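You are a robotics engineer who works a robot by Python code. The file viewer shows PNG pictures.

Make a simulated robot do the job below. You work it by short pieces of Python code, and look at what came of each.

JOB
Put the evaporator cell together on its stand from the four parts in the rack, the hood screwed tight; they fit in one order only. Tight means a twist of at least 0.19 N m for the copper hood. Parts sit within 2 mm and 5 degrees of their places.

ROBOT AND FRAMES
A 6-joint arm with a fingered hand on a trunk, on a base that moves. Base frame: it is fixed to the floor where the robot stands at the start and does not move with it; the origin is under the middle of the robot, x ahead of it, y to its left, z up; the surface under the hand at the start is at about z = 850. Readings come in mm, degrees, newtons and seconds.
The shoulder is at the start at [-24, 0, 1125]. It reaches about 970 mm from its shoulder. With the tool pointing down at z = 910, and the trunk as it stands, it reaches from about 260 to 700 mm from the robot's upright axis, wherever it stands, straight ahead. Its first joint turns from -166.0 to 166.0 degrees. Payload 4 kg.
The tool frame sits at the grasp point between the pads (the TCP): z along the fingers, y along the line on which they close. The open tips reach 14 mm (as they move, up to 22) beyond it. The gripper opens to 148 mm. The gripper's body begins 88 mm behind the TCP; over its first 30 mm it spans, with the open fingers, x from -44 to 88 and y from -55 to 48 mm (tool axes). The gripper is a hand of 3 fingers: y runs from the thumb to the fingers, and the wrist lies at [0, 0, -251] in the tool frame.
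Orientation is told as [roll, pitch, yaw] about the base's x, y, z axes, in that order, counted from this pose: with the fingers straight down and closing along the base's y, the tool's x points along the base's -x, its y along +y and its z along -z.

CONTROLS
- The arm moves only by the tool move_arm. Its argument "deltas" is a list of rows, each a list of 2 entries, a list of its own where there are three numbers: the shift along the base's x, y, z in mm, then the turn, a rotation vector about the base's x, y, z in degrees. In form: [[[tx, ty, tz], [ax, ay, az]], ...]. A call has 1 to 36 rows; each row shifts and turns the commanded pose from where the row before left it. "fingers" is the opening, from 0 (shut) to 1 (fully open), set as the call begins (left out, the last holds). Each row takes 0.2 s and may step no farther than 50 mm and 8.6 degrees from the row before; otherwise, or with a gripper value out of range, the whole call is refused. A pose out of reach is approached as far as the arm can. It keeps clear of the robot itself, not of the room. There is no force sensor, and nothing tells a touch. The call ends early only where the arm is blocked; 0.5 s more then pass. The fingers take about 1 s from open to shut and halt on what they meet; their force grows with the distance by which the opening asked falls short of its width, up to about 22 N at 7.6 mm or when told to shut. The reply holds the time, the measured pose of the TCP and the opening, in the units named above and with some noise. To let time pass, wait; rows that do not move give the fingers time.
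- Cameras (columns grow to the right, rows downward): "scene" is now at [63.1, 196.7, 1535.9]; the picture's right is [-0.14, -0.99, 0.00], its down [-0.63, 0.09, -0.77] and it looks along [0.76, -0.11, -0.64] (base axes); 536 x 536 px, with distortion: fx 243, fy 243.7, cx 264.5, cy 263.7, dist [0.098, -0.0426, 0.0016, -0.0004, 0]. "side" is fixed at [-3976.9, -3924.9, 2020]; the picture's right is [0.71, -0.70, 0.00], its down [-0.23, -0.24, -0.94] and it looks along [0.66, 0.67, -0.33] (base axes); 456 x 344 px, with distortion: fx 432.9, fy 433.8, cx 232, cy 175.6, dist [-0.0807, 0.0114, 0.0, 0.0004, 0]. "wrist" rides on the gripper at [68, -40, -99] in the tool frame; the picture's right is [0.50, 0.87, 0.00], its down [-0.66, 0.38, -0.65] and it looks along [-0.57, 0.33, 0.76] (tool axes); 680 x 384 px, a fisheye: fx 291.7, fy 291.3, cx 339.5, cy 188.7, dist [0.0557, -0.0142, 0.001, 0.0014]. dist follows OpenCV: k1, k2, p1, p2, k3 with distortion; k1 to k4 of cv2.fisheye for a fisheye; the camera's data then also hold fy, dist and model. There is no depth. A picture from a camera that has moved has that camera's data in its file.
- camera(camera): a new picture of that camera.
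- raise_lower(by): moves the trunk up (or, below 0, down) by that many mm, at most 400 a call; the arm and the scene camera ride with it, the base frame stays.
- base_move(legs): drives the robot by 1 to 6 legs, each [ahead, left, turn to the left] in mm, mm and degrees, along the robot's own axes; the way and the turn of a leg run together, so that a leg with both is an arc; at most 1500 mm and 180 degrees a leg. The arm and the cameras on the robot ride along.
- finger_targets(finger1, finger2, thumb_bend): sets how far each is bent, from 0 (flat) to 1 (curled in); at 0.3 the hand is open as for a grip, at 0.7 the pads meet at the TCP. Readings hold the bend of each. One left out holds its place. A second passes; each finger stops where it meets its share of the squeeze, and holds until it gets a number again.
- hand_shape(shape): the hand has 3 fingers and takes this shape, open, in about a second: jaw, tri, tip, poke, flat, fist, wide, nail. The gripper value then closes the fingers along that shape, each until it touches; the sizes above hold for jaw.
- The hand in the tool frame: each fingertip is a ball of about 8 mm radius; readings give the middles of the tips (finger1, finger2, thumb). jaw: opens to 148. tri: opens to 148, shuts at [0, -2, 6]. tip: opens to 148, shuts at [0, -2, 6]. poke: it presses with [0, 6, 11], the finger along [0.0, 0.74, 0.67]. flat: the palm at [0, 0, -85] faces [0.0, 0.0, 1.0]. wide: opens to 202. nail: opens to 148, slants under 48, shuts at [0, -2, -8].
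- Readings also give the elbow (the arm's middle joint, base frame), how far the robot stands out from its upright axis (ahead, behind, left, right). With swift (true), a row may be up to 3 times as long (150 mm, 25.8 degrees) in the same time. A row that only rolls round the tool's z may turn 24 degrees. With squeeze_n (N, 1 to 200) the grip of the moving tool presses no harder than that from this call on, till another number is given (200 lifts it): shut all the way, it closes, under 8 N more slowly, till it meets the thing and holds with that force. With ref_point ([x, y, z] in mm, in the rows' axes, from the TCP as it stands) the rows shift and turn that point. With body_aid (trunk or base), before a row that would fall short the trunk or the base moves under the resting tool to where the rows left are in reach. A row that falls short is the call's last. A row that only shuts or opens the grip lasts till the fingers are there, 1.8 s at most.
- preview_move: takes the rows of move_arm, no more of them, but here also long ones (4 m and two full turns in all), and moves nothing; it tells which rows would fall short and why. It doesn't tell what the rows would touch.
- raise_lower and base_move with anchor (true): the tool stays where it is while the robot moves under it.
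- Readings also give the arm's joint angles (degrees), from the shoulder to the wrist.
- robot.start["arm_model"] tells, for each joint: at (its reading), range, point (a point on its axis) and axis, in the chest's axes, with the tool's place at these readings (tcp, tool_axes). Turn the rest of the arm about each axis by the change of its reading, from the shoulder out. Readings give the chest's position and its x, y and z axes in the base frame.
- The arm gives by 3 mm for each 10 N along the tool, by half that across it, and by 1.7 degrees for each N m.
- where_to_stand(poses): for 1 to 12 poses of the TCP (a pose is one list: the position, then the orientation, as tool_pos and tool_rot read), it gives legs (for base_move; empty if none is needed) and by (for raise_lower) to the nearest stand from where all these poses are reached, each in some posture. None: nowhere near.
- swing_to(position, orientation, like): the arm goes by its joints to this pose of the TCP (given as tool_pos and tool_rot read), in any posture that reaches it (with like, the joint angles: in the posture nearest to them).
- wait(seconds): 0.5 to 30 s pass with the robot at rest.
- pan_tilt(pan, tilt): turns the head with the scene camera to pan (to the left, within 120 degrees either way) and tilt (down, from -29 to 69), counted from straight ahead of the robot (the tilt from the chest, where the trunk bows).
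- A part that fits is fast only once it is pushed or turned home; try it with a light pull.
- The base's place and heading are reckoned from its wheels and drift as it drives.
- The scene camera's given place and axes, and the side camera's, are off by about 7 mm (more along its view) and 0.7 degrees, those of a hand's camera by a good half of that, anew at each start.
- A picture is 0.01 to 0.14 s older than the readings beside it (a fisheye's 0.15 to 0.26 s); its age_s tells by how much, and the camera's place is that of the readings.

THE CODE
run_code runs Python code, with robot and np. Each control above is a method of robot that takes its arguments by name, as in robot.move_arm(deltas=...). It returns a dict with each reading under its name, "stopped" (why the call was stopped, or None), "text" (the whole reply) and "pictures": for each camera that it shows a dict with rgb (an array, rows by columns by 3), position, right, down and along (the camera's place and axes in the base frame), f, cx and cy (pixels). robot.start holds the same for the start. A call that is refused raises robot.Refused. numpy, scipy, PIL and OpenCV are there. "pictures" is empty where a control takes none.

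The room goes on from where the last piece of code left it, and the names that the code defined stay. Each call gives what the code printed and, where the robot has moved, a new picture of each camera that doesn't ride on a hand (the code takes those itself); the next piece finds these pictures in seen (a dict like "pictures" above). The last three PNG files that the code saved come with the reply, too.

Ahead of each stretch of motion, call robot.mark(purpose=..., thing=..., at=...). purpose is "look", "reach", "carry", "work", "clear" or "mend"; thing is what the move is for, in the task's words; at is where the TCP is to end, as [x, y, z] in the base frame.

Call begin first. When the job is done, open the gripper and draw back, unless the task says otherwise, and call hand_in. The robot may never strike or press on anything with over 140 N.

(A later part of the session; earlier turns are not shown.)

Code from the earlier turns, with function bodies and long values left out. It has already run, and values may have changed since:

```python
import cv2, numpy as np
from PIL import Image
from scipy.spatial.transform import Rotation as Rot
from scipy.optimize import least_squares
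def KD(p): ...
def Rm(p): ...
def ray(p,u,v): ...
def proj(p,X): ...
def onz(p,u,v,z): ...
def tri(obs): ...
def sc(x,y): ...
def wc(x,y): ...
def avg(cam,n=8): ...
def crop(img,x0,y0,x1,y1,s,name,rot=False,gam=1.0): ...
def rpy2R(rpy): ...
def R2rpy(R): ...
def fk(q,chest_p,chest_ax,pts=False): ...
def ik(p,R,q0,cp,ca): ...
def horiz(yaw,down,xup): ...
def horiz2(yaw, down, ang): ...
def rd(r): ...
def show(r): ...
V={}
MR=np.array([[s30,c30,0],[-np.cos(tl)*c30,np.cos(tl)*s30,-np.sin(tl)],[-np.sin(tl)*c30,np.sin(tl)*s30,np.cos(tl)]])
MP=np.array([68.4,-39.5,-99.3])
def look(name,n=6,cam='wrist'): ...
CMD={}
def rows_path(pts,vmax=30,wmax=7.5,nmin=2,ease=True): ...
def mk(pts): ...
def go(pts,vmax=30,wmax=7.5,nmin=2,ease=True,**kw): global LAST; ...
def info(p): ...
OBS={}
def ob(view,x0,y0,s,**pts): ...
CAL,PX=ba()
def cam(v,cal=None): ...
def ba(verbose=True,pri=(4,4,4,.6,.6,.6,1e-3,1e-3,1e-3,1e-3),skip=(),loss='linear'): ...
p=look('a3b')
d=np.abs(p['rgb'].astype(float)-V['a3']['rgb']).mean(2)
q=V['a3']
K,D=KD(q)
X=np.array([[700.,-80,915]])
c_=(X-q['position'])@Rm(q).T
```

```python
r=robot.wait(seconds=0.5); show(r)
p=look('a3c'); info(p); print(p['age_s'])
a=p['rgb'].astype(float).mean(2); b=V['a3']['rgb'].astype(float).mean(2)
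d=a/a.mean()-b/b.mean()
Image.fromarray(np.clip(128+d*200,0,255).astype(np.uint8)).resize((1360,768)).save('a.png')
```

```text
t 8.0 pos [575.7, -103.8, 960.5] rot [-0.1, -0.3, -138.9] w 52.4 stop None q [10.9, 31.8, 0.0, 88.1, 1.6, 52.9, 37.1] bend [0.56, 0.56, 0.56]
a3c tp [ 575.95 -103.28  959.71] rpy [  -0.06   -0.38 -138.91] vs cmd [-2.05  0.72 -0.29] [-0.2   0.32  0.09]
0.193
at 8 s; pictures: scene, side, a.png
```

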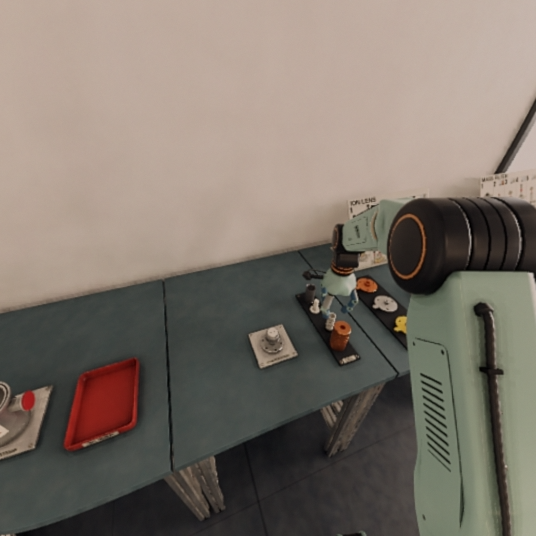

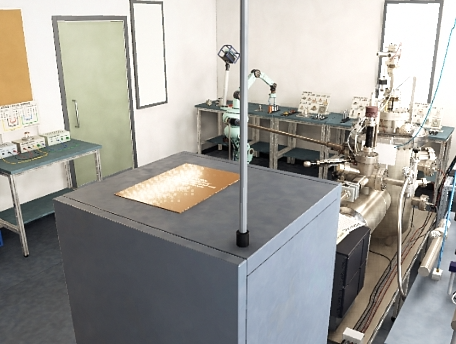

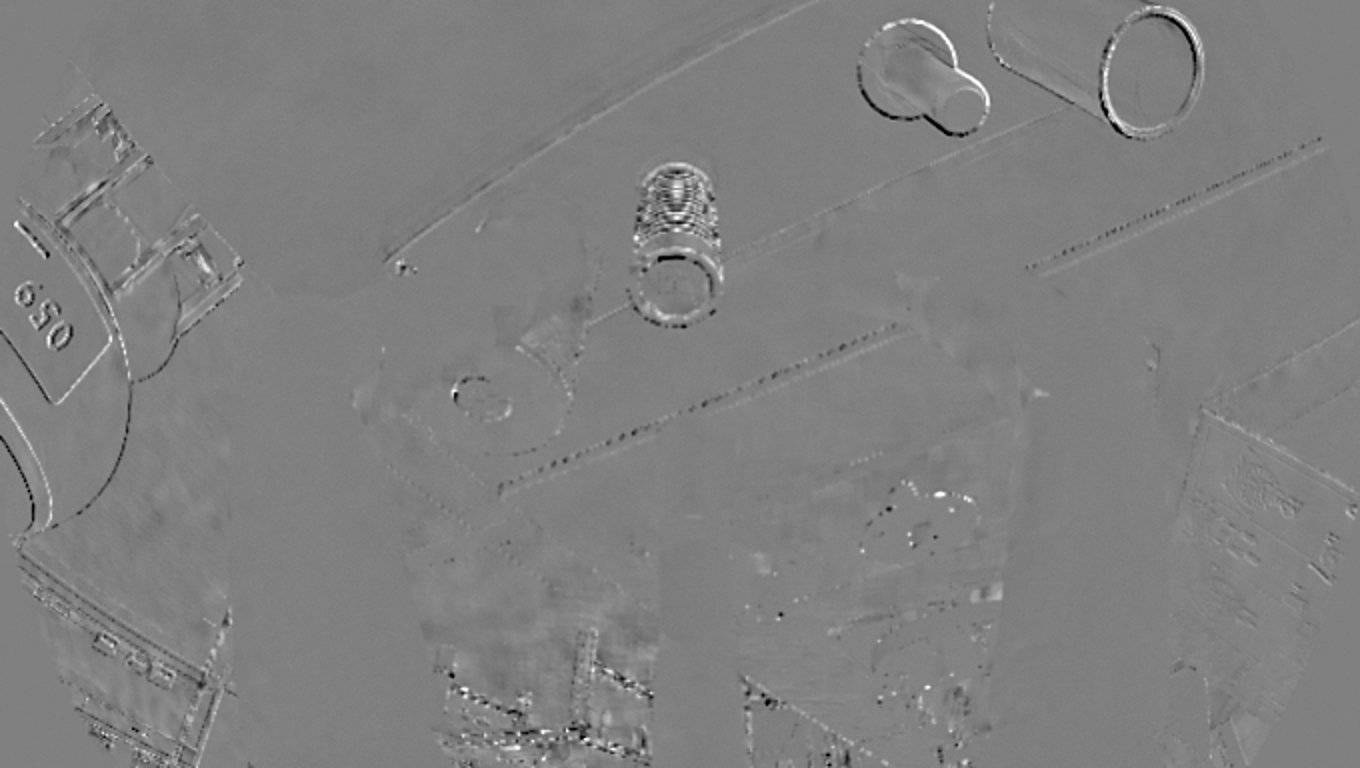

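```python
def ortho(p,x0,x1,y0,y1,z,s):
    xs=np.arange(x1,x0,-1/s); ys=np.arange(y1,y0,-1/s)
    X,Y=np.meshgrid(xs,ys,indexing='ij'); P=np.c_[X.ravel(),Y.ravel(),np.full(X.size,z)]
    uv=proj(p,P).reshape(*X.shape,2).astype(np.float32)
    return cv2.remap(p['rgb'],uv[...,0],uv[...,1],cv2.INTER_CUBIC)
c,X=ba(skip=('a3',))
CAL=c
ims=[ortho(cam(v),400,850,-450,200,860,1.0) for v in('a0','a1','a2','a3c')]
for im in ims:
    im[::50,:]=im[::50,:]//2+100; im[:,::50]=im[:,::50]//2+100
Image.fromarray(np.vstack([np.hstack(ims[:2]),np.hstack(ims[2:])])).save('a.png')
for k in OBS:
    if 'a3' in OBS[k] and k in X: print(k,proj(cam('a3'),X[k])[0]-OBS[k]['a3'])
```

```text
2 cal [-2.15 -2.29  0.22 -0.86 -0.45 -0.17 -0.   -0.    0.   -0.  ] 
 sd [0.69 0.96 4.   0.09 0.09 0.43 0.   0.   0.   0.  ] rms px 0.27805632778343914
rs1 [ 466.01 -153.13  859.57] {'a1': [-0.6, 0.1], 'a0': [0.9, 0.1], 'a2': [0.3, 0.2]}
rs4 [720.69 -47.16 878.92] {'a1': [-0.2, -0.2], 'a0': [0.0, 0.4]}
hood [ 513.99 -110.99  941.56] {'a1': [-0.0, 0.7], 'a0': [0.7, -0.7]}
heat [ 571.09 -105.07  930.11] {'a1': [-0.4, 0.8], 'a0': [-0.1, 0.2], 'a2': [-0.2, -0.7]}
shl [697.4  -79.71 936.93] {'a1': [0.0, 0.1], 'a0': [-0.0, -0.1]}
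ps1 [506.14  39.66 847.19] {'a1': [0.2, -0.1], 'a0': [-0.3, -0.0]}
ps4 [630.61 224.53 771.29] {'a1': [-0.2, -0.1], 'a0': [0.1, 0.3]}
f1 [576.69  88.09 844.18] {'a1': [0.4, -0.3], 'a0': [-0.6, -0.0]}
f2 [541.02  76.45 855.32] {'a1': [0.4, -0.2], 'a0': [-0.7, -0.1]}
f3 [522.63 103.98 848.49] {'a1': [0.1, -0.0], 'a0': [-0.2, -0.1]}
f4 [537.34 144.11 833.62] {'a1': [0.1, 0.0], 'a0': [-0.1, -0.1]}
h1 [557.33 107.55 895.31] {'a1': [0.1, 0.0], 'a0': [-0.1, -0.1]}
h2 [556.37 123.06 891.58] {'a1': [-0.1, -0.0], 'a0': [0.1, 0.2]}
rs2 [455.63 -98.18 857.19] {'a0': [0.2, -0.0], 'a2': [0.0, 0.1]}
es1 [ 471.07 -317.31  867.58] {'a2': [0.1, 0.3], 'a1': [0.1, -0.3]}
es2 [ 488.66 -415.31  868.65] {'a2': [0.2, 0.4], 'a1': [0.1, -0.4]}
es3 [ 768.01 -261.04  874.85] {'a2': [-0.0, -0.1], 'a1': [0.0, 0.1]}
es4 [ 781.93 -356.22  877.96] {'a2': [-0.0, -0.1], 'a1': [0.0, 0.1]}
w2 [ 655.02 -321.83  880.98] {'a2': [-0.1, -0.2], 'a1': [-0.0, 0.3]}
w3 [ 632.64 -335.86  895.08] {'a2': [-0.1, -0.1], 'a1': [-0.0, 0.2]}
w4 [ 636.46 -361.48  884.62] {'a2': [0.0, 0.1], 'a1': [0.0, -0.1]}
o1 [ 747.25 -299.33  887.22] {'a2': [0.1, 0.1], 'a1': [-0.0, -0.2]}
y1 [ 510.86 -346.13  880.03] {'a2': [-0.0, -0.1], 'a1': [-0.0, 0.1]}
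hood [ 0.95 -9.  ]
heat [-1.67 -3.2 ]
shl [-4.8  7.1]
rs2 [ 0.22 -6.14]
w2 [-9.03  1.18]
at 8 s; pictures: a.png
```

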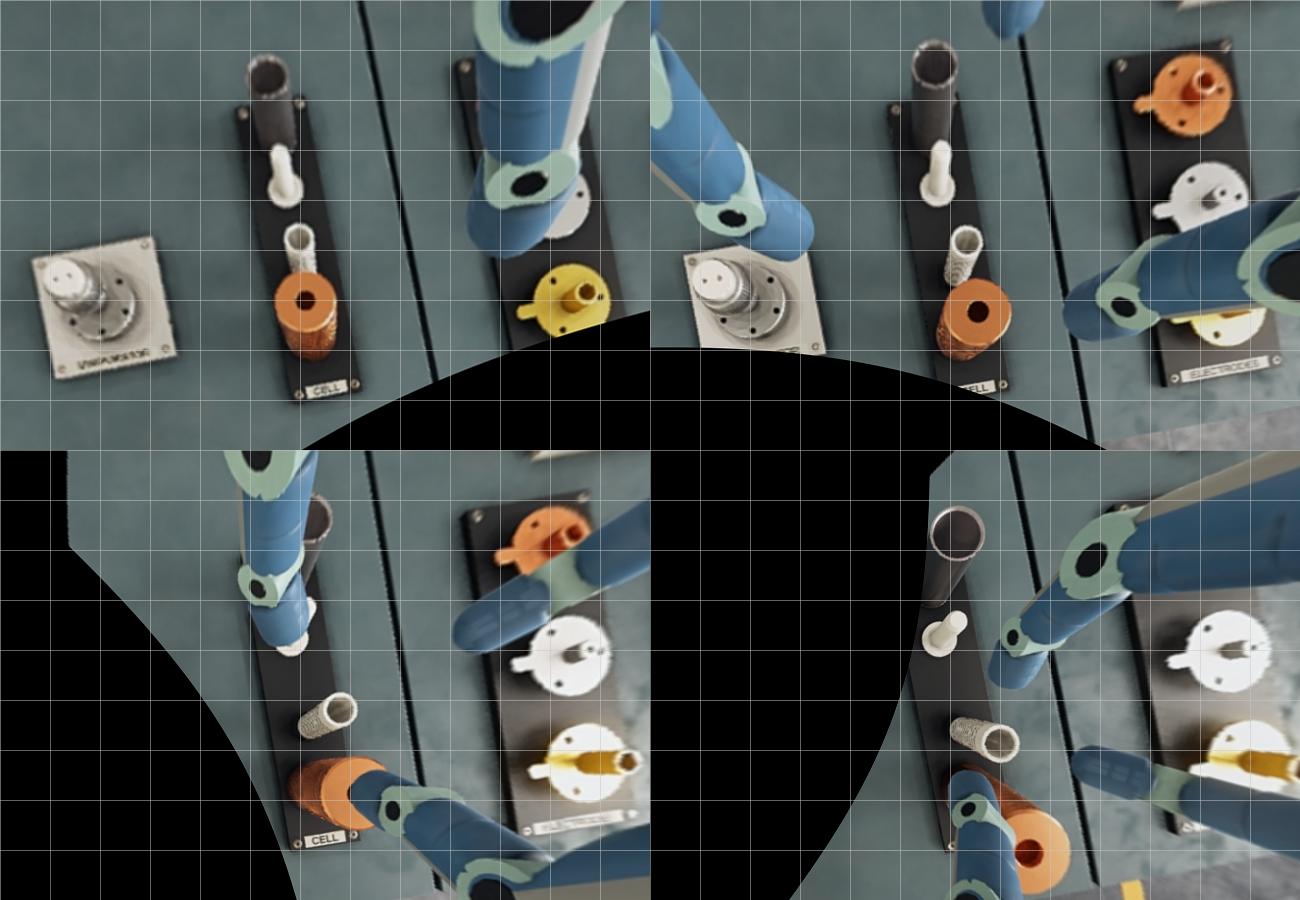

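```python
ob('a3',185,70,6,rs2=(107,388))
def cam(v,cal=None,dv=None):
    p=V[v] if isinstance(v,str) else v
    if cal is None: cal=CAL
    if p['model']!='fisheye': return p
    M=MR@Rot.from_rotvec(np.radians(cal[3:6])).as_matrix().T
    tp,tR=p['tp'],p['tR']
    if len(cal)>10:
        W=Rot.from_rotvec(np.radians([cal[10],cal[11],0])).as_matrix(); tR=W@tR
    if dv is not None:
        tp=tp+dv[:3]; tR=Rot.from_rotvec(np.radians(dv[3:])).as_matrix()@tR
    q=dict(p); q['position']=tp+tR@(MP+cal[:3]); q['right'],q['down'],q['along']=M@tR.T
    q['f']=p['f']*(1+cal[6]/100); q['fy']=p['fy']*(1+cal[6]/100); q['cx']=p['cx']+cal[7]; q['cy']=p['cy']+cal[8]; q['dist']=p['dist']+np.array([cal[9]/100,0,0,0])
    return q
LEVEL=[['rs1','rs2','rs3','rs4'],['ps1','ps2','ps3','ps4'],['f1','f2','f3','f4','f5','f6'],['es1','es2','es3','es4'],['h1','h2'],['w1','w2','w4']]
e=1e-3
def ba(verbose=True,pri=(4,4,4,.6,.6,.6,e,e,e,e,e,e),pv=(e,e),skip=(),loss='linear'):
    O={k:{v:uv for v,uv in o.items() if v not in skip and (k,v) not in skip} for k,o in OBS.items()}
    keys=[k for k,o in O.items() if len(o)>1]
    X0=np.array([tri([(cam(v,np.zeros(12)),*uv) for v,uv in O[k].items()])[0] for k in keys])
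    views=sorted({v for k in keys for v in O[k]}); nv=len(views)
    idx={v:[i for i,k in enumerate(keys) if v in O[k]] for v in views}; UV={v:np.array([O[keys[i]][v] for i in idx[v]]) for v in views}
    G=[[keys.index(k) for k in g if k in keys] for g in LEVEL]; G=[g for g in G if len(g)>1]
    sv=np.array([pv[0]]*3+[pv[1]]*3)
    def f(x):
        D=x[12:12+6*nv].reshape(-1,6); X=x[12+6*nv:].reshape(-1,3)
        return np.r_[np.concatenate([((proj(cam(v,x[:12],D[j]),X[idx[v]])-UV[v])/.3).ravel() for j,v in enumerate(views)]),x[:12]/np.array(pri),(D/sv).ravel(),np.concatenate([(X[g,2]-X[g,2].mean())/.1 for g in G])]
    s=least_squares(f,np.r_[np.zeros(12+6*nv),X0.ravel()],loss=loss,x_scale='jac',max_nfev=200)
    n=2*sum(len(i) for i in idx.values())
    C=np.linalg.inv(s.jac.T@s.jac); print(s.status,'cost',round(2*s.cost,1),'cal',s.x[:12],'\n sd',np.sqrt(np.diag(C))[:12],'rms px',np.sqrt(np.mean(s.fun[:n]**2))*.3)
    D=dict(zip(views,s.x[12:12+6*nv].reshape(-1,6)))
    if pv[0]>e: 
        for v in views: print('  ',v,D[v])
    X=dict(zip(keys,s.x[12+6*nv:].reshape(-1,3)))
    if verbose:
        for k in keys: print(k,X[k],{v:(proj(cam(v,s.x[:12],D[v]),X[k])[0]-uv).round(1).tolist() for v,uv in O[k].items()})
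    return s.x[:12],X
c,X=ba(verbose=False)
c,X=ba(verbose=False,pri=(4,4,4,.6,.6,.6,e,e,e,e,1,1))
c,X=ba(verbose=False,pri=(4,4,4,.6,.6,.6,3,5,5,3,e,e))
c,X=ba(pv=(2,.4))
```

```text
2 cost 727.7 cal [-7.55 -1.02 -4.71 -0.46  0.01 -0.05 -0.   -0.    0.   -0.   -0.    0.  ] 
 sd [0.5  0.49 3.98 0.06 0.07 0.23 0.   0.   0.   0.   0.   0.  ] rms px 0.7680552076894854
2 cost 673.6 cal [-6.36 -1.45 -4.57 -0.4  -0.38 -0.05 -0.   -0.    0.   -0.   -0.1   0.95] 
 sd [0.52 0.65 3.98 0.06 0.08 0.49 0.   0.   0.   0.   0.31 0.15] rms px 0.7386400590242569
2 cost 601.2 cal [-11.44  -3.02  -3.62   0.46  -2.75  -0.13  -0.51 -13.64  12.95  -0.25  -0.     0.  ] 
 sd [0.82 0.6  3.98 0.28 0.3  0.32 0.43 1.73 2.11 0.25 0.   0.  ] rms px 0.6738540429495092
4 cost 42.6 cal [-3.95 -0.16  0.03 -0.25 -0.25 -0.04  0.   -0.   -0.   -0.    0.   -0.  ] 
 sd [2.08 1.71 4.   0.23 0.26 0.57 0.   0.   0.   0.   0.   0.  ] rms px 0.14885775566178358
   a0 [-0.27  0.93 -0.4   0.16 -0.18 -0.54]
   a1 [ 0.77 -1.16  1.31  0.02  0.15  0.28]
   a2 [-0.47 -0.02  0.54 -0.1  -0.05  1.01]
   a3 [-0.04  0.25 -1.45  0.08 -0.09 -0.7 ]
rs1 [ 466.23 -154.94  862.26] {'a1': [0.0, -0.1], 'a0': [-0.0, -0.0], 'a2': [0.1, 0.0]}
rs4 [735.38 -47.9  862.26] {'a1': [-0.0, -0.1], 'a0': [-0.1, 0.1]}
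hood [ 513.75 -112.39  946.09] {'a1': [-0.1, 0.3], 'a0': [0.1, -0.2], 'a3': [-0.1, -0.1]}
heat [ 571.15 -106.54  930.89] {'a1': [-0.0, 0.1], 'a0': [0.0, 0.2], 'a2': [-0.2, 0.1], 'a3': [-0.0, -0.2]}
shl [704.72 -81.63 929.48] {'a1': [0.1, -0.2], 'a0': [0.0, -0.2], 'a3': [0.1, 0.1]}
ps1 [503.32  31.95 862.07] {'a1': [-0.0, 0.0], 'a0': [0.1, -0.0]}
ps4 [586.6  153.34 862.07] {'a1': [0.0, -0.0], 'a0': [-0.1, 0.0]}
f1 [564.39  70.51 873.64] {'a1': [-0.0, 0.0], 'a0': [0.1, 0.0]}
f2 [535.38  65.03 873.64] {'a1': [0.1, 0.0], 'a0': [-0.1, -0.2]}
f3 [516.32  87.46 873.64] {'a1': [-0.1, 0.0], 'a0': [0.1, 0.0]}
f4 [525.69 115.44 873.64] {'a1': [0.0, -0.1], 'a0': [-0.1, 0.1]}
h1 [545.57  86.06 924.07] {'a1': [0.0, 0.0], 'a0': [0.0, -0.1]}
h2 [543.27  97.6  924.07] {'a1': [-0.1, -0.1], 'a0': [0.0, 0.2]}
rs2 [455.88 -99.57 862.25] {'a0': [-0.1, 0.1], 'a2': [0.1, -0.3], 'a3': [0.1, 0.3]}
es1 [ 472.37 -327.51  861.79] {'a2': [0.3, 0.1], 'a1': [-0.1, -0.3]}
es2 [ 491.34 -429.68  861.77] {'a2': [-0.1, 0.4], 'a1': [0.2, -0.2]}
es3 [ 781.56 -270.61  861.78] {'a2': [-0.1, 0.0], 'a1': [0.1, 0.1]}
es4 [ 800.73 -373.75  861.78] {'a2': [-0.0, -0.2], 'a1': [-0.1, 0.2]}
w1 [ 613.32 -339.39  872.92] {'a2': [-0.4, -0.1], 'a3': [0.3, -0.2]}
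w2 [ 662.53 -331.49  872.89] {'a2': [0.1, 0.1], 'a1': [0.2, 0.5], 'a3': [-0.5, 0.1]}
w3 [ 639.54 -346.56  887.18] {'a2': [-0.0, -0.1], 'a1': [-0.0, 0.1]}
w4 [ 645.65 -377.35  872.92] {'a2': [0.3, -0.1], 'a1': [-0.3, -0.2]}
o1 [ 760.4  -310.77  874.96] {'a2': [0.1, 0.1], 'a1': [-0.0, -0.2]}
y1 [ 513.66 -356.85  874.15] {'a2': [-0.1, -0.1], 'a1': [-0.0, 0.1]}
at 8 s; pictures: none, as the robot has not moved
```

```python
def blob(img,u,v,rad,dark=True,thr=None):
    g=img.astype(float).mean(2); x0,y0=int(round(u))-rad,int(round(v))-rad
    x0=max(x0,0);y0=max(y0,0)
    a=g[y0:y0+2*rad+1,x0:x0+2*rad+1]; s=6
    A=cv2.resize(a,None,fx=s,fy=s,interpolation=cv2.INTER_CUBIC)
    if not dark: A=-A
    cy_,cx_=int((v-y0+.5)*s),int((u-x0+.5)*s)
    if thr is None: thr=(np.percentile(A[max(cy_-s,0):cy_+s,max(cx_-s,0):cx_+s],20)+np.percentile(A,75))/2
    n,L=cv2.connectedComponents((A<thr).astype(np.uint8)); lab=L[cy_,cx_]
    m=(L==lab).astype(np.uint8); cs,_=cv2.findContours(m,cv2.RETR_EXTERNAL,cv2.CHAIN_APPROX_NONE)
    cn=max(cs,key=len); (ex,ey),(ea,eb),an=cv2.fitEllipse(cn)
    return (x0+(ex+.5)/s-.5,y0+(ey+.5)/s-.5),(ea/s,eb/s)
FJ={'a0':[(295,189),(257,325),(1098,195),(1154,343)],'a1':[(386,230),(228,328),(1043,212),(1160,343)],'a2':[(449,254),(270,328),(984,230),(1124,341)],'a3c':[(496,271),(315,328),(934,245),(1079,344)]}
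FO={}
for v,l in FJ.items():
    FO[v]=[]
    for i,(x,y) in enumerate(l):
        uv,ax=blob(V[v]['rgb'],x/2-.25,y/2-.25,[14,28,14,22][i],thr=55); FO[v].append(uv); print(v,i,np.round(uv,2),np.round(ax,1))
im=cv2.resize(V['a3c']['rgb'],None,fx=2,fy=2,interpolation=cv2.INTER_CUBIC)
for v in FO:
    for u_,v_ in FO[v]: cv2.circle(im,(int(u_*2+.5),int(v_*2+.5)),3,(255,0,0),-1)
Image.fromarray(im).save('a.png')
```

```text
a0 0 [147.57  94.33] [11.  18.1]
a0 1 [128.83 167.55] [26.7 39.3]
a0 2 [548.96  97.7 ] [ 9.8 17.5]
a0 3 [577.13 170.96] [20.1 26. ]
a1 0 [192.56 114.82] [11.9 19.4]
a1 1 [113.82 168.61] [27.3 41.6]
a1 2 [521.34 106.22] [10.5 18.1]
a1 3 [580.02 170.98] [20.6 26.9]
a2 0 [224.45 127.16] [12.  19.6]
a2 1 [135.44 167.4 ] [26.6 41.2]
a2 2 [492.09 114.93] [10.7 18. ]
a2 3 [561.71 170.61] [20.4 26.8]
a3c 0 [247.92 135.44] [12.1 19.8]
a3c 1 [159.06 170.31] [29.4 43. ]
a3c 2 [466.74 122.58] [11.  18.4]
a3c 3 [539.5  171.95] [20.6 27. ]
at 8 s; pictures: a.png
```

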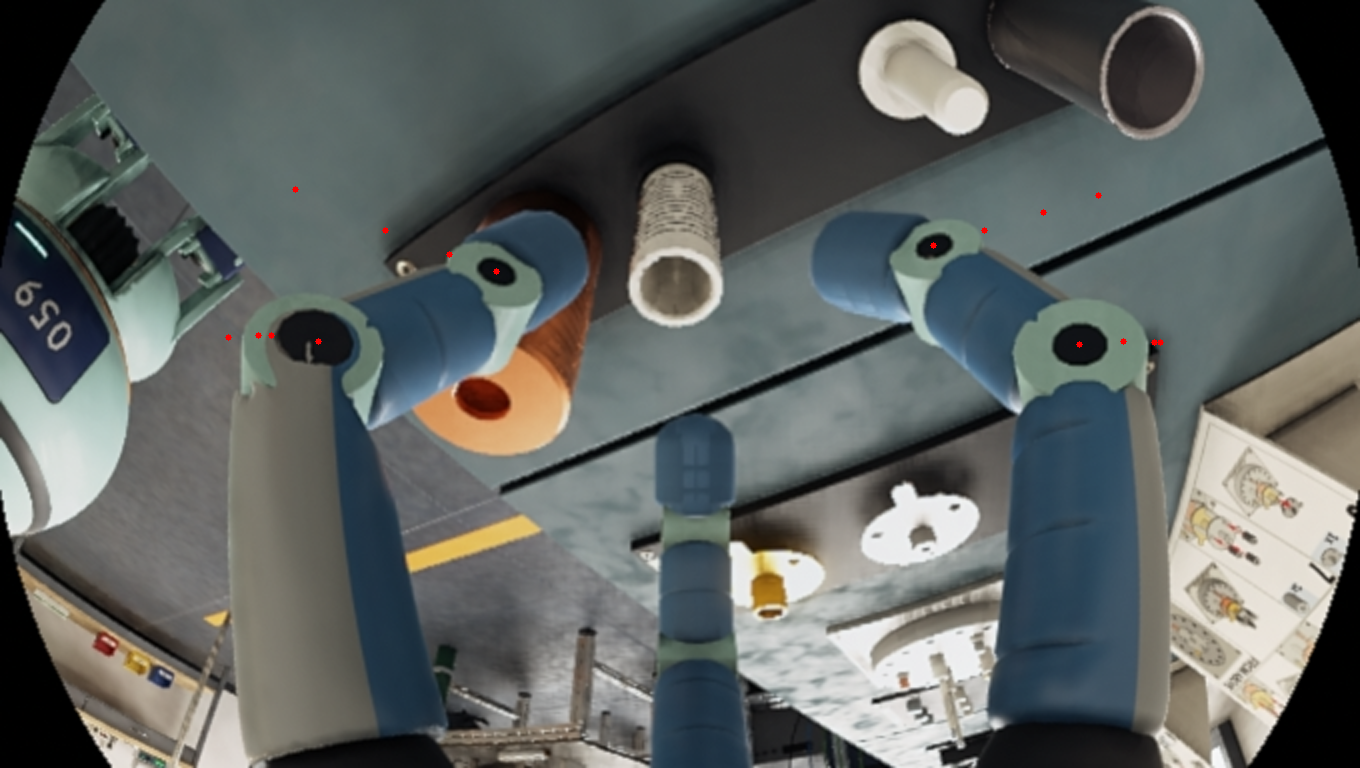

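```python
from scipy.ndimage import map_coordinates, gaussian_filter
def edge1d(img,p0,p1,n=None,ch=None,pol=0):
    p0=np.array(p0,float);p1=np.array(p1,float); L=np.linalg.norm(p1-p0); n=int(L*8)+1
    t=np.linspace(0,1,n); P=p0+t[:,None]*(p1-p0)
    I=np.array([map_coordinates(img[...,c].astype(float),[P[:,1],P[:,0]],order=3,mode='nearest') for c in range(3)])
    g=np.gradient(gaussian_filter(I,(0,4)),axis=1)
    m=np.linalg.norm(g,axis=0) if pol==0 else pol*g.mean(0)
    m[:4]=0;m[-4:]=0
    i=np.argmax(m); return P[i],m[i]*8
F2=[]
for v,rows,rng in [('a0',[272,276,280,305,315,360,375],190),('a1',[250,255,260,305,315,360,375],175),('a2',[238,243,248,295,305,360,375],165),('a3c',[225,230,235,285,295,305,360,375],155)]:
    for y in rows:
        a,ma=edge1d(V[v]['rgb'],(322,y),(336,y)); b,mb=edge1d(V[v]['rgb'],(357,y),(379,y))
        print(v,y,a[0].round(1),b[0].round(1),'mid',((a[0]+b[0])/2).round(2),'w',(b[0]-a[0]).round(1),int(ma),int(mb))
```

```text
a0 272 329.4 360.5 mid 344.94 w 31.1 41 27
a0 276 328.5 361.4 mid 344.94 w 32.9 53 23
a0 280 328.5 361.5 mid 345.0 w 33.0 20 25
a0 305 330.1 361.1 mid 345.62 w 31.0 74 127
a0 315 330.2 362.8 mid 346.5 w 32.5 48 98
a0 360 326.4 369.4 mid 347.88 w 43.0 38 114
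a0 375 325.9 371.9 mid 348.88 w 46.0 35 102
a1 250 328.4 362.4 mid 345.38 w 34.0 40 26
a1 255 327.4 363.2 mid 345.31 w 35.9 45 25
a1 260 327.2 363.1 mid 345.19 w 35.9 56 23
a1 305 328.8 362.6 mid 345.69 w 33.9 74 32
a1 315 329.0 363.5 mid 346.25 w 34.5 65 50
a1 360 328.9 369.2 mid 349.06 w 40.4 24 111
a1 375 326.2 371.4 mid 348.81 w 45.1 30 85
a2 238 326.8 366.1 mid 346.44 w 39.4 72 12
a2 243 326.8 366.1 mid 346.44 w 39.4 83 46
a2 248 326.8 366.0 mid 346.38 w 39.2 90 27
a2 295 330.9 363.5 mid 347.19 w 32.6 30 33
a2 305 328.8 363.6 mid 346.19 w 34.9 75 31
a2 360 327.2 370.6 mid 348.94 w 43.4 43 93
a2 375 328.5 373.1 mid 350.81 w 44.6 39 88
a3c 225 327.2 366.8 mid 347.0 w 39.5 40 46
a3c 230 327.2 366.6 mid 346.94 w 39.4 39 38
a3c 235 327.2 366.8 mid 347.0 w 39.5 39 37
a3c 285 329.8 365.2 mid 347.5 w 35.5 66 120
a3c 295 329.1 365.2 mid 347.19 w 36.1 66 108
a3c 305 329.1 366.0 mid 347.56 w 36.9 55 69
a3c 360 325.4 373.1 mid 349.25 w 47.8 62 45
a3c 375 325.5 375.6 mid 350.56 w 50.1 53 62
at 8 s; pictures: none, as the robot has not moved
```

```python
F2=[(344.95,276),(345.3,255),(346.4,243),(347.0,230),(347.4,295),(346.0,310),(348.9,360),(349.8,375)]
F2R=[190,176,163,155,145,150,118,114]
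PV={'a0':(.3,.05,.05),'a1':(1.5,.15,2),'a2':(1.5,.15,2),'a3':(.5,.08,.15)}
PVD=(.2,.03,.05)
def toolcam(cal):
    p=dict(V['a0']); p['tp']=np.zeros(3); p['tR']=np.eye(3); c_=np.array(cal[:10]); return cam(p,c_)
def ba(verbose=True,pri=(4,4,4,.5,.5,.5,e,e,e,e,e,e),skip=(),extra=None):
    O={k:{v:uv for v,uv in o.items() if v not in skip and (k,v) not in skip} for k,o in OBS.items()}
    keys=[k for k,o in O.items() if len(o)>1]
    X0=np.array([tri([(cam(v,np.zeros(12)),*uv) for v,uv in O[k].items()])[0] for k in keys])
    views=sorted({v for k in keys for v in O[k]}); nv=len(views)
    idx={v:[i for i,k in enumerate(keys) if v in O[k]] for v in views}; UV={v:np.array([O[keys[i]][v] for i in idx[v]]) for v in views}
    G=[[keys.index(k) for k in g if k in keys] for g in LEVEL]; G=[g for g in G if len(g)>1]
    sv=np.array([[s[0]]*3+[s[1],s[1],s[2]] for s in [PV.get(v,PVD) for v in views]])
    nrm=np.array([.5,np.sqrt(3)/2,0])
    def f(x):
        D=x[12:12+6*nv].reshape(-1,6); X=x[12+6*nv:].reshape(-1,3)
        tc=toolcam(x[:12]); fr=[(tc['position']+ray(tc,*uv)*d)@nrm/.4 for uv,d in zip(F2,F2R)]
        return np.r_[np.concatenate([((proj(cam(v,x[:12],D[j]),X[idx[v]])-UV[v])/.25).ravel() for j,v in enumerate(views)]),x[:12]/np.array(pri),(D/sv).ravel(),np.concatenate([(X[g,2]-X[g,2].mean())/.1 for g in G]),fr]
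    s=least_squares(f,np.r_[np.zeros(12+6*nv),X0.ravel()],x_scale='jac',max_nfev=100)
    n=2*sum(len(i) for i in idx.values())
    C=np.linalg.inv(s.jac.T@s.jac); sd=np.sqrt(np.diag(C)); print(s.status,'cost',round(2*s.cost,1),'cal',s.x[:12],'\n sd',sd[:12],'rms px',np.sqrt(np.mean(s.fun[:n]**2))*.25,'finger',s.fun[-8:]*.4)
    D=dict(zip(views,s.x[12:12+6*nv].reshape(-1,6)))
    for v in views: print('  ',v,D[v])
    X=dict(zip(keys,s.x[12+6*nv:].reshape(-1,3))); SD=dict(zip(keys,sd[12+6*nv:].reshape(-1,3)))
    if verbose:
        for k in keys:
            if verbose is True or k in verbose: print(k,X[k],SD[k],{v:(proj(cam(v,s.x[:12],D[v]),X[k])[0]-uv).round(1).tolist() for v,uv in O[k].items()})
    return s.x[:12],X,D
CAL,PX,DV=ba(verbose=('heat','hood','shl','h1','h2','rs1','rs2','f1','f2','f3','f4'))
tc=toolcam(CAL)
# finger joints in their planes (side faces at half width)
for v in FO:
    out=[]
    for i,uv in enumerate(FO[v]):
        a=np.radians(-90 if i<2 else 30); rad=np.array([np.cos(a),np.sin(a),0]); nn=np.array([-rad[1],rad[0],0]); 
        w=12*np.sign(nn@tc['position']); d=ray(tc,*uv); X=tc['position']+d*(w-nn@tc['position'])/(nn@d)
        out.append((round(X@rad,1),round(X[2],1)))
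    print(v,out)
```

```text
2 cost 58.7 cal [-6.72 -0.42 -0.05 -0.22 -0.09 -0.    0.   -0.   -0.   -0.    0.    0.  ] 
 sd [0.84 0.87 4.   0.1  0.1  0.33 0.   0.   0.   0.   0.   0.  ] rms px 0.15665486895675584 finger [ 0.01 -0.    0.36  0.5   0.26 -0.34 -0.11  0.03]
   a0 [-0.15  0.18 -0.12  0.03  0.    0.01]
   a1 [-0.04 -1.13  1.53 -0.04  0.14  0.89]
   a2 [-0.62  0.22  1.57 -0.15 -0.01  1.66]
   a3 [ 0.48 -0.4   0.    0.03 -0.   -0.04]
rs1 [ 466.96 -156.4   866.11] [0.51 0.57 4.15] {'a1': [-0.1, -0.1], 'a0': [-0.0, 0.1], 'a2': [0.1, 0.0]}
hood [ 513.66 -113.74  949.28] [0.41 0.4  4.09] {'a1': [-0.0, 0.3], 'a0': [0.2, -0.3], 'a3': [-0.1, -0.0]}
heat [ 570.04 -107.41  934.29] [0.46 0.51 4.12] {'a1': [-0.0, 0.1], 'a0': [0.1, 0.1], 'a2': [-0.2, 0.1], 'a3': [0.0, -0.1]}
shl [701.64 -81.66 932.36] [1.51 1.16 4.3 ] {'a1': [0.1, -0.2], 'a0': [0.1, -0.2], 'a3': [0.1, 0.1]}
f1 [562.02  67.61 876.62] [2.14 2.02 5.68] {'a1': [-0.1, -0.0], 'a0': [0.1, 0.1]}
f2 [533.39  61.96 876.62] [1.83 1.95 5.68] {'a1': [0.2, 0.0], 'a0': [-0.2, -0.2]}
f3 [514.31  84.01 876.62] [1.75 2.23 5.68] {'a1': [-0.1, 0.1], 'a0': [0.1, -0.0]}
f4 [523.31 111.78 876.62] [1.95 2.58 5.68] {'a1': [0.0, -0.1], 'a0': [-0.1, 0.1]}
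h1 [542.91  82.09 927.76] [2.71 3.42 6.7 ] {'a1': [0.1, 0.1], 'a0': [-0.0, -0.2]}
h2 [540.54  93.44 927.76] [2.7  3.65 6.7 ] {'a1': [-0.0, -0.1], 'a0': [-0.0, 0.1]}
rs2 [ 456.1  -101.86  866.11] [0.51 0.6  4.15] {'a0': [-0.1, 0.0], 'a2': [0.1, -0.3], 'a3': [0.1, 0.3]}
a0 [(np.float64(74.5), np.float64(-28.3)), (np.float64(63.3), np.float64(-56.2)), (np.float64(74.1), np.float64(-28.7)), (np.float64(63.7), np.float64(-57.6))]
a1 [(np.float64(59.1), np.float64(-28.7)), (np.float64(66.0), np.float64(-58.2)), (np.float64(65.0), np.float64(-27.1)), (np.float64(64.2), np.float64(-57.9))]
a2 [(np.float64(49.1), np.float64(-28.0)), (np.float64(62.1), np.float64(-55.4)), (np.float64(55.7), np.float64(-25.2)), (np.float64(60.6), np.float64(-55.6))]
a3c [(np.float64(41.9), np.float64(-27.1)), (np.float64(57.1), np.float64(-53.4)), (np.float64(47.7), np.float64(-23.5)), (np.float64(55.9), np.float64(-53.2))]
at 8 s; pictures: none, as the robot has not moved
```

```python
def settle(name,t=0.5):
    global LAST
    r=robot.wait(seconds=t); LAST=r; p=look(name); info(p); return p
def bias(p): return p['tp']-CMD['p'], Rot.from_matrix(p['tR']@CMD['R'].T).as_rotvec()
def corr(pos,R,b):
    R=R if np.ndim(R)==2 else rpy2R(R)
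    return np.array(pos,float)-b[0], Rot.from_rotvec(-b[1]).as_matrix()@R
B=bias(V['a3c'])
robot.mark(purpose='reach',thing='heater',at=[570,-107,921])
r=go([corr([570.5,-107,945],[0,0,-141],B),corr([570,-107.4,921],[0,0,-141],B)],vmax=12,fingers=0.3)
p=settle('a4')
def circ(c,r,n=(0,0,1),k=90):
    n=np.array(n,float);n/=np.linalg.norm(n);a=np.cross(n,[0,1,0.01]);a/=np.linalg.norm(a);b=np.cross(n,a)
    t=np.linspace(0,2*np.pi,k,endpoint=False); return np.array(c)+r*(np.outer(np.cos(t),a)+np.outer(np.sin(t),b))
def overlay(q,curves,box,s,name,gam=1.0):
    x0,y0,x1,y1=box; a=q['rgb'][y0:y1,x0:x1]
    if gam!=1: a=(255*(a/255.)**gam).astype(np.uint8)
    im=np.array(Image.fromarray(a).resize(((x1-x0)*s,(y1-y0)*s),Image.LANCZOS))
    cols=[(255,0,0),(0,255,0),(0,120,255),(255,255,0),(255,0,255),(0,255,255)]
    for i,c in enumerate(curves):
        uv=proj(q,c) if np.shape(np.atleast_2d(c))[1]==3 else np.atleast_2d(c)
        for u,v in uv: cv2.circle(im,(int((u-x0+.5)*s),int((v-y0+.5)*s)),1 if len(uv)>8 else 3,cols[i%6],-1)
    Image.fromarray(im).save(name)
q=cam('a4')
overlay(q,[circ(PX['heat'],12),circ(q['tp']+q['tR']@[0,0,-13],12)],(200,60,500,300),4,'a.png')
```

```text
t 9.3 pos [570.4, -109.3, 921.0] rot [-0.1, 0.4, -141.0] w 44.6 stop None q [11.6, 34.5, 0.0, 90.8, 2.6, 47.1, 37.6] bend [0.58, 0.58, 0.58]
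   rows 5 err [-1.65 -1.18 -0.29] [0.13 0.07 0.09]
a4 tp [ 571.87 -107.93  920.69] rpy [  -0.1     0.37 -140.95] vs cmd [-0.18  0.2  -0.6 ] [0.11 0.09 0.14]
at 10 s; pictures: scene, side, a.png
```

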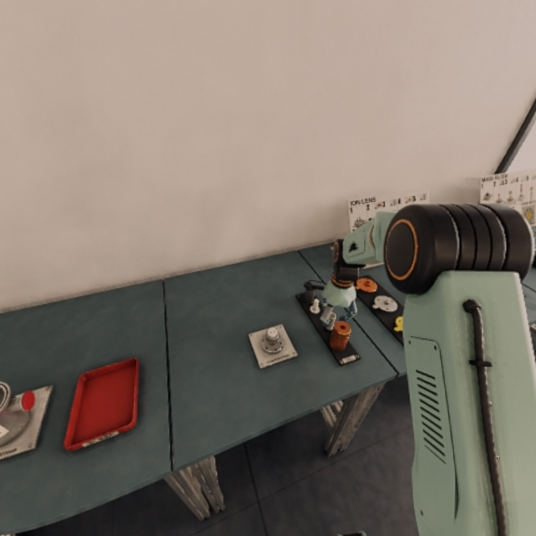

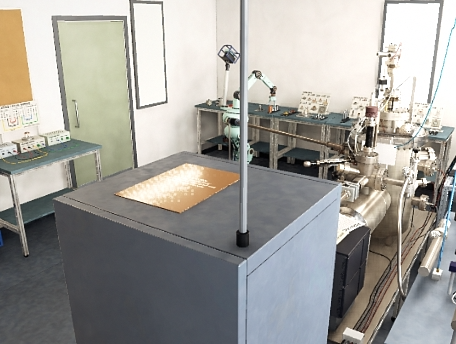

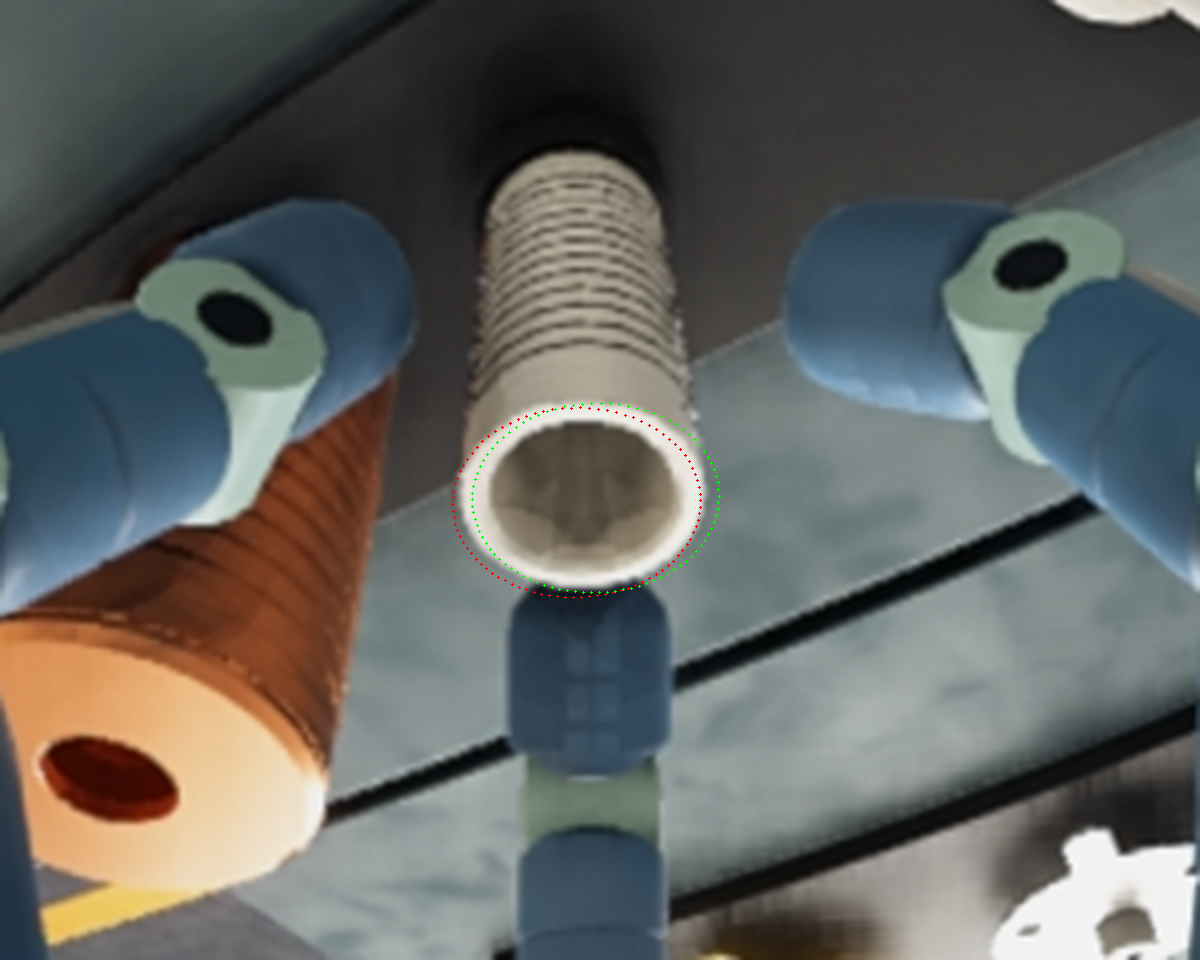

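```python
def edges(q,P,closed=True,rng=3.0,pol=0,minm=8,keep=None):
    uv=proj(q,P); T=np.gradient(uv,axis=0) if not closed else (np.roll(uv,-1,0)-np.roll(uv,1,0))
    T/=np.linalg.norm(T,axis=1)[:,None]; N=np.c_[T[:,1],-T[:,0]]
    if closed and np.mean(np.sum(N*(uv-uv.mean(0)),1))<0: N=-N
    s=np.arange(-rng-1,rng+1.01,.125); G=uv[:,None,:]+s[None,:,None]*N[:,None,:]
    if 'lin' not in q: q['lin']=[q['rgb'][...,c].astype(float) for c in range(3)]
    I=np.array([map_coordinates(q['lin'][c],[G[...,1],G[...,0]],order=3,mode='nearest') for c in range(3)])
    g=np.gradient(gaussian_filter(I,(0,0,3)),axis=2)*8
    m=np.linalg.norm(g,axis=0)/np.sqrt(3) if pol==0 else pol*g.mean(0)
    m[:,:8]=0;m[:,-8:]=0
    i=m.argmax(1); mm=m.max(1); ok=(mm>minm)&(i>8)&(i<len(s)-9)&(uv[:,0]>2)&(uv[:,0]<q['rgb'].shape[1]-3)&(uv[:,1]>2)&(uv[:,1]<q['rgb'].shape[0]-3)
    E=uv+s[i][:,None]*N
    if keep is not None: ok&=keep(E,N)
    return E,N,ok
def fitmodel(model,x0,items,pri=None,rngs=(4,2.5,1.5),verbose=True):
    # model(x)-> dict name->points ; items: (cam,name,pol,keep[,closed])
    x=np.array(x0,float)
    for rng in rngs:
        M=model(x); ED=[edges(it[0],M[it[1]],closed=(it[4] if len(it)>4 else True),rng=rng,pol=it[2],keep=it[3]) for it in items]
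        def f(x):
            M=model(x); r=[np.sum((proj(it[0],M[it[1]])-E)*N,1)[ok]/.3 for it,(E,N,ok) in zip(items,ED)]
            if pri is not None: r.append((x-np.array(x0))/np.array(pri)*3)
            return np.concatenate(r)
        s=least_squares(f,x,loss='soft_l1'); x=s.x
    if verbose:
        M=model(x); print('fit',x,'sd',3*np.sqrt(np.diag(np.linalg.pinv(s.jac.T@s.jac))),[(it[1],int(ok.sum()),round(float(np.median(np.abs(np.sum((proj(it[0],M[it[1]])-E)*N,1)[ok]))),2)) for it,(E,N,ok) in zip(items,ED)])
    return x
q3,q4=cam('a3c'),cam('a4')
def m(x): return dict(o=circ(x[:3],x[3]),i=circ(x[:3],x[4]),b=circ([x[0],x[1],x[5]],x[3]))
up=lambda E,N:N[:,1]<-0.6
x=fitmodel(m,[*PX['heat'],12,9.2,878],[(q,'o',-1,None) for q in(q3,q4)]+[(q,'i',1,None) for q in(q3,q4)]+[(q,'b',-1,up) for q in(q3,q4)])
HE=x
M=m(x); overlay(q4,list(M.values()),(300,70,400,220),7,'a.png'); overlay(q3,list(M.values()),(290,60,390,180),7,'b.png')
```

```text
fit [ 570.45 -107.41  933.3    11.83    9.54  875.36] sd [0.19 0.5  0.68 0.11 0.1  1.14] [('o', 80, 0.86), ('o', 90, 0.4), ('i', 60, 0.54), ('i', 75, 0.42), ('b', 27, 0.44), ('b', 27, 0.14)]
at 10 s; pictures: a.png, b.png
```

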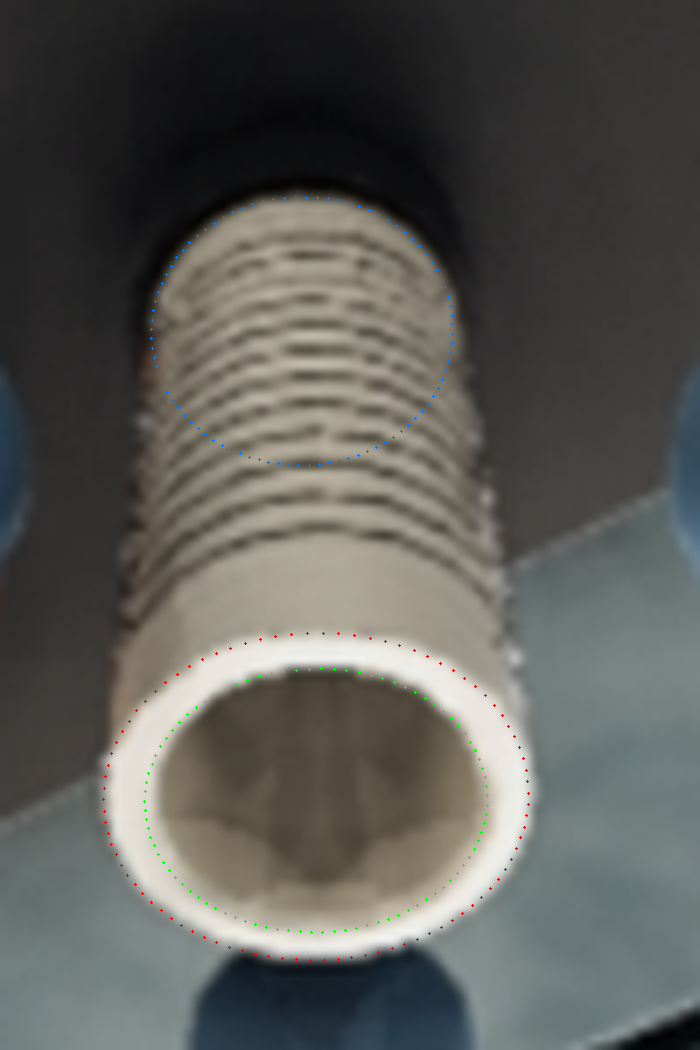

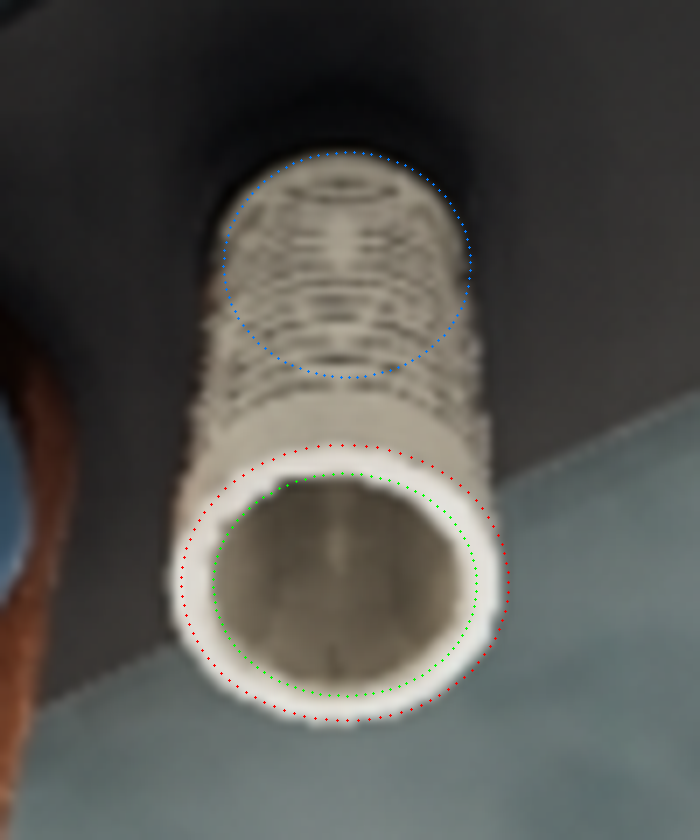

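```python
L=[]
for i in range(4):
    r=robot.wait(seconds=0.5); p=look('tmp',n=3); q=cam(p)
    def m(x): return dict(o=circ([x[0],x[1],933.3],11.83),i=circ([x[0],x[1],933.3],9.5))
    x=fitmodel(m,HE[:2],[(q,'o',-1,None),(q,'i',1,None)],verbose=False)
    print(r['tool_pos'],r['tool_rot'],'cam',p['tp'],R2rpy(p['tR']),'heater',x,'px',proj(q,[*x,933.3]),r['chest position'])
```

```text
[570.4, -109.2, 921.2] [0.0, 0.4, -141.0] cam [ 571.87 -107.93  920.79] [  -0.1     0.37 -140.95] heater [ 570.68 -107.52] px [[345.32 184.75]] [-7.6, 0.1, 1129.9]
[570.4, -109.2, 921.2] [0.0, 0.4, -141.0] cam [ 571.87 -107.93  920.79] [  -0.1     0.37 -140.95] heater [ 570.67 -107.52] px [[345.31 184.76]] [-7.6, 0.1, 1129.9]
[570.4, -109.2, 921.2] [0.0, 0.4, -141.0] cam [ 571.87 -107.93  920.79] [  -0.1     0.37 -140.95] heater [ 570.66 -107.52] px [[345.29 184.77]] [-7.6, 0.1, 1129.9]
[570.4, -109.2, 921.2] [0.0, 0.4, -141.0] cam [ 571.87 -107.93  920.79] [  -0.1     0.37 -140.95] heater [ 570.67 -107.52] px [[345.3  184.77]] [-7.6, 0.1, 1129.9]
at 12 s; pictures: scene, side
```

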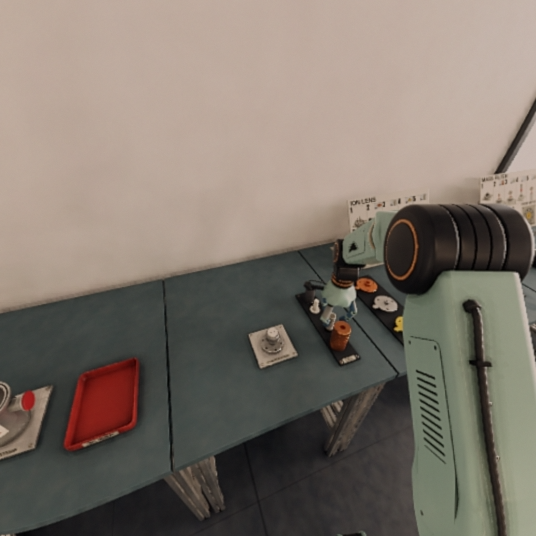

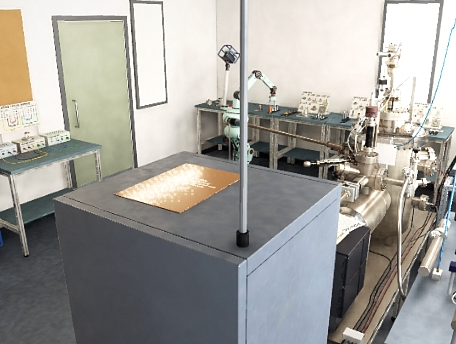

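```python
Z=[[0,0,0],[0,0,0]]
def step(pos,R,extra=0,**kw):
    R=R if np.ndim(R)==2 else rpy2R(R); pos=np.array(pos,float)
    rows=[[(pos-CMD['p']).tolist(),np.degrees(Rot.from_matrix(R@CMD['R'].T).as_rotvec()).tolist()]]+[Z]*extra
    r=robot.move_arm(deltas=rows,**kw); CMD['p'],CMD['R']=pos,R; show(r); print(r['fingertips'])
    if r['stopped']: print(r['text'])
    return r
r=step([570.9,-107.6,921.2],[0,0,-141],extra=3,fingers=0,squeeze_n=16)
p=settle('a5'); print(LAST['text'])
q=cam('a5')
def m(x): return dict(o=circ([x[0],x[1],933.3],11.83),i=circ([x[0],x[1],933.3],9.5),b=circ([x[2],x[3],875.4],11.83))
x=fitmodel(m,[*HE[:2],*HE[:2]],[(q,'o',-1,None),(q,'i',1,None),(q,'b',-1,up)])
overlay(q,list(m(x).values()),(200,60,500,300),4,'a.png')
```

```text
t 13.1 pos [569.6, -107.5, 921.9] rot [0.0, -0.2, -140.9] w 17.6 stop None q [11.4, 34.4, 0.0, 90.9, 2.0, 47.4, 38.3] bend [0.64, 0.64, 0.66]
[[17.2, 10.7, 5.9], [-15.9, 8.8, 7.3], [0.3, -17.1, 7.1]]
a5 tp [ 569.86 -108.6   920.68] rpy [  -0.05   -0.09 -140.97] vs cmd [-1.04 -1.   -0.52] [-0.02  0.1   0.03]
time: 13.6
tool_pos: [569.0, -108.0, 921.7]
tool_rot: [0.0, -0.2, -140.9]
grip_width: 19.0
shape: jaw
bend: [0.65, 0.65, 0.65]
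fingertips: [[16.7, 9.2, 5.4], [-15.1, 8.9, 5.3], [0.1, -14.8, 4.8]]
joint angles: [11.4, 34.4, 0.0, 90.9, 2.0, 47.3, 38.3]
elbow: [295.7, -49.4, 1376.0]
trunk travel left (down, up): [-275.0, 42.0]
robot x, y, heading: [49.2, -2.7, -0.0]
stands out: [584.0, 278.0, 346.0, 260.0]
chest position: [-7.6, 0.1, 1129.9]
chest axes: [[0.9912, -0.0005, -0.1322], [0.0005, 1.0, 0.0], [0.1322, -0.0001, 0.9912]]
head pan, tilt: [-8.3, 39.4]
fit [ 570.99 -110.01  570.66 -109.94] sd [0.13 0.15 0.21 0.14] [('o', 37, 0.62), ('i', 45, 0.45), ('b', 28, 0.12)]
at 14 s; pictures: scene, side, a.png
```

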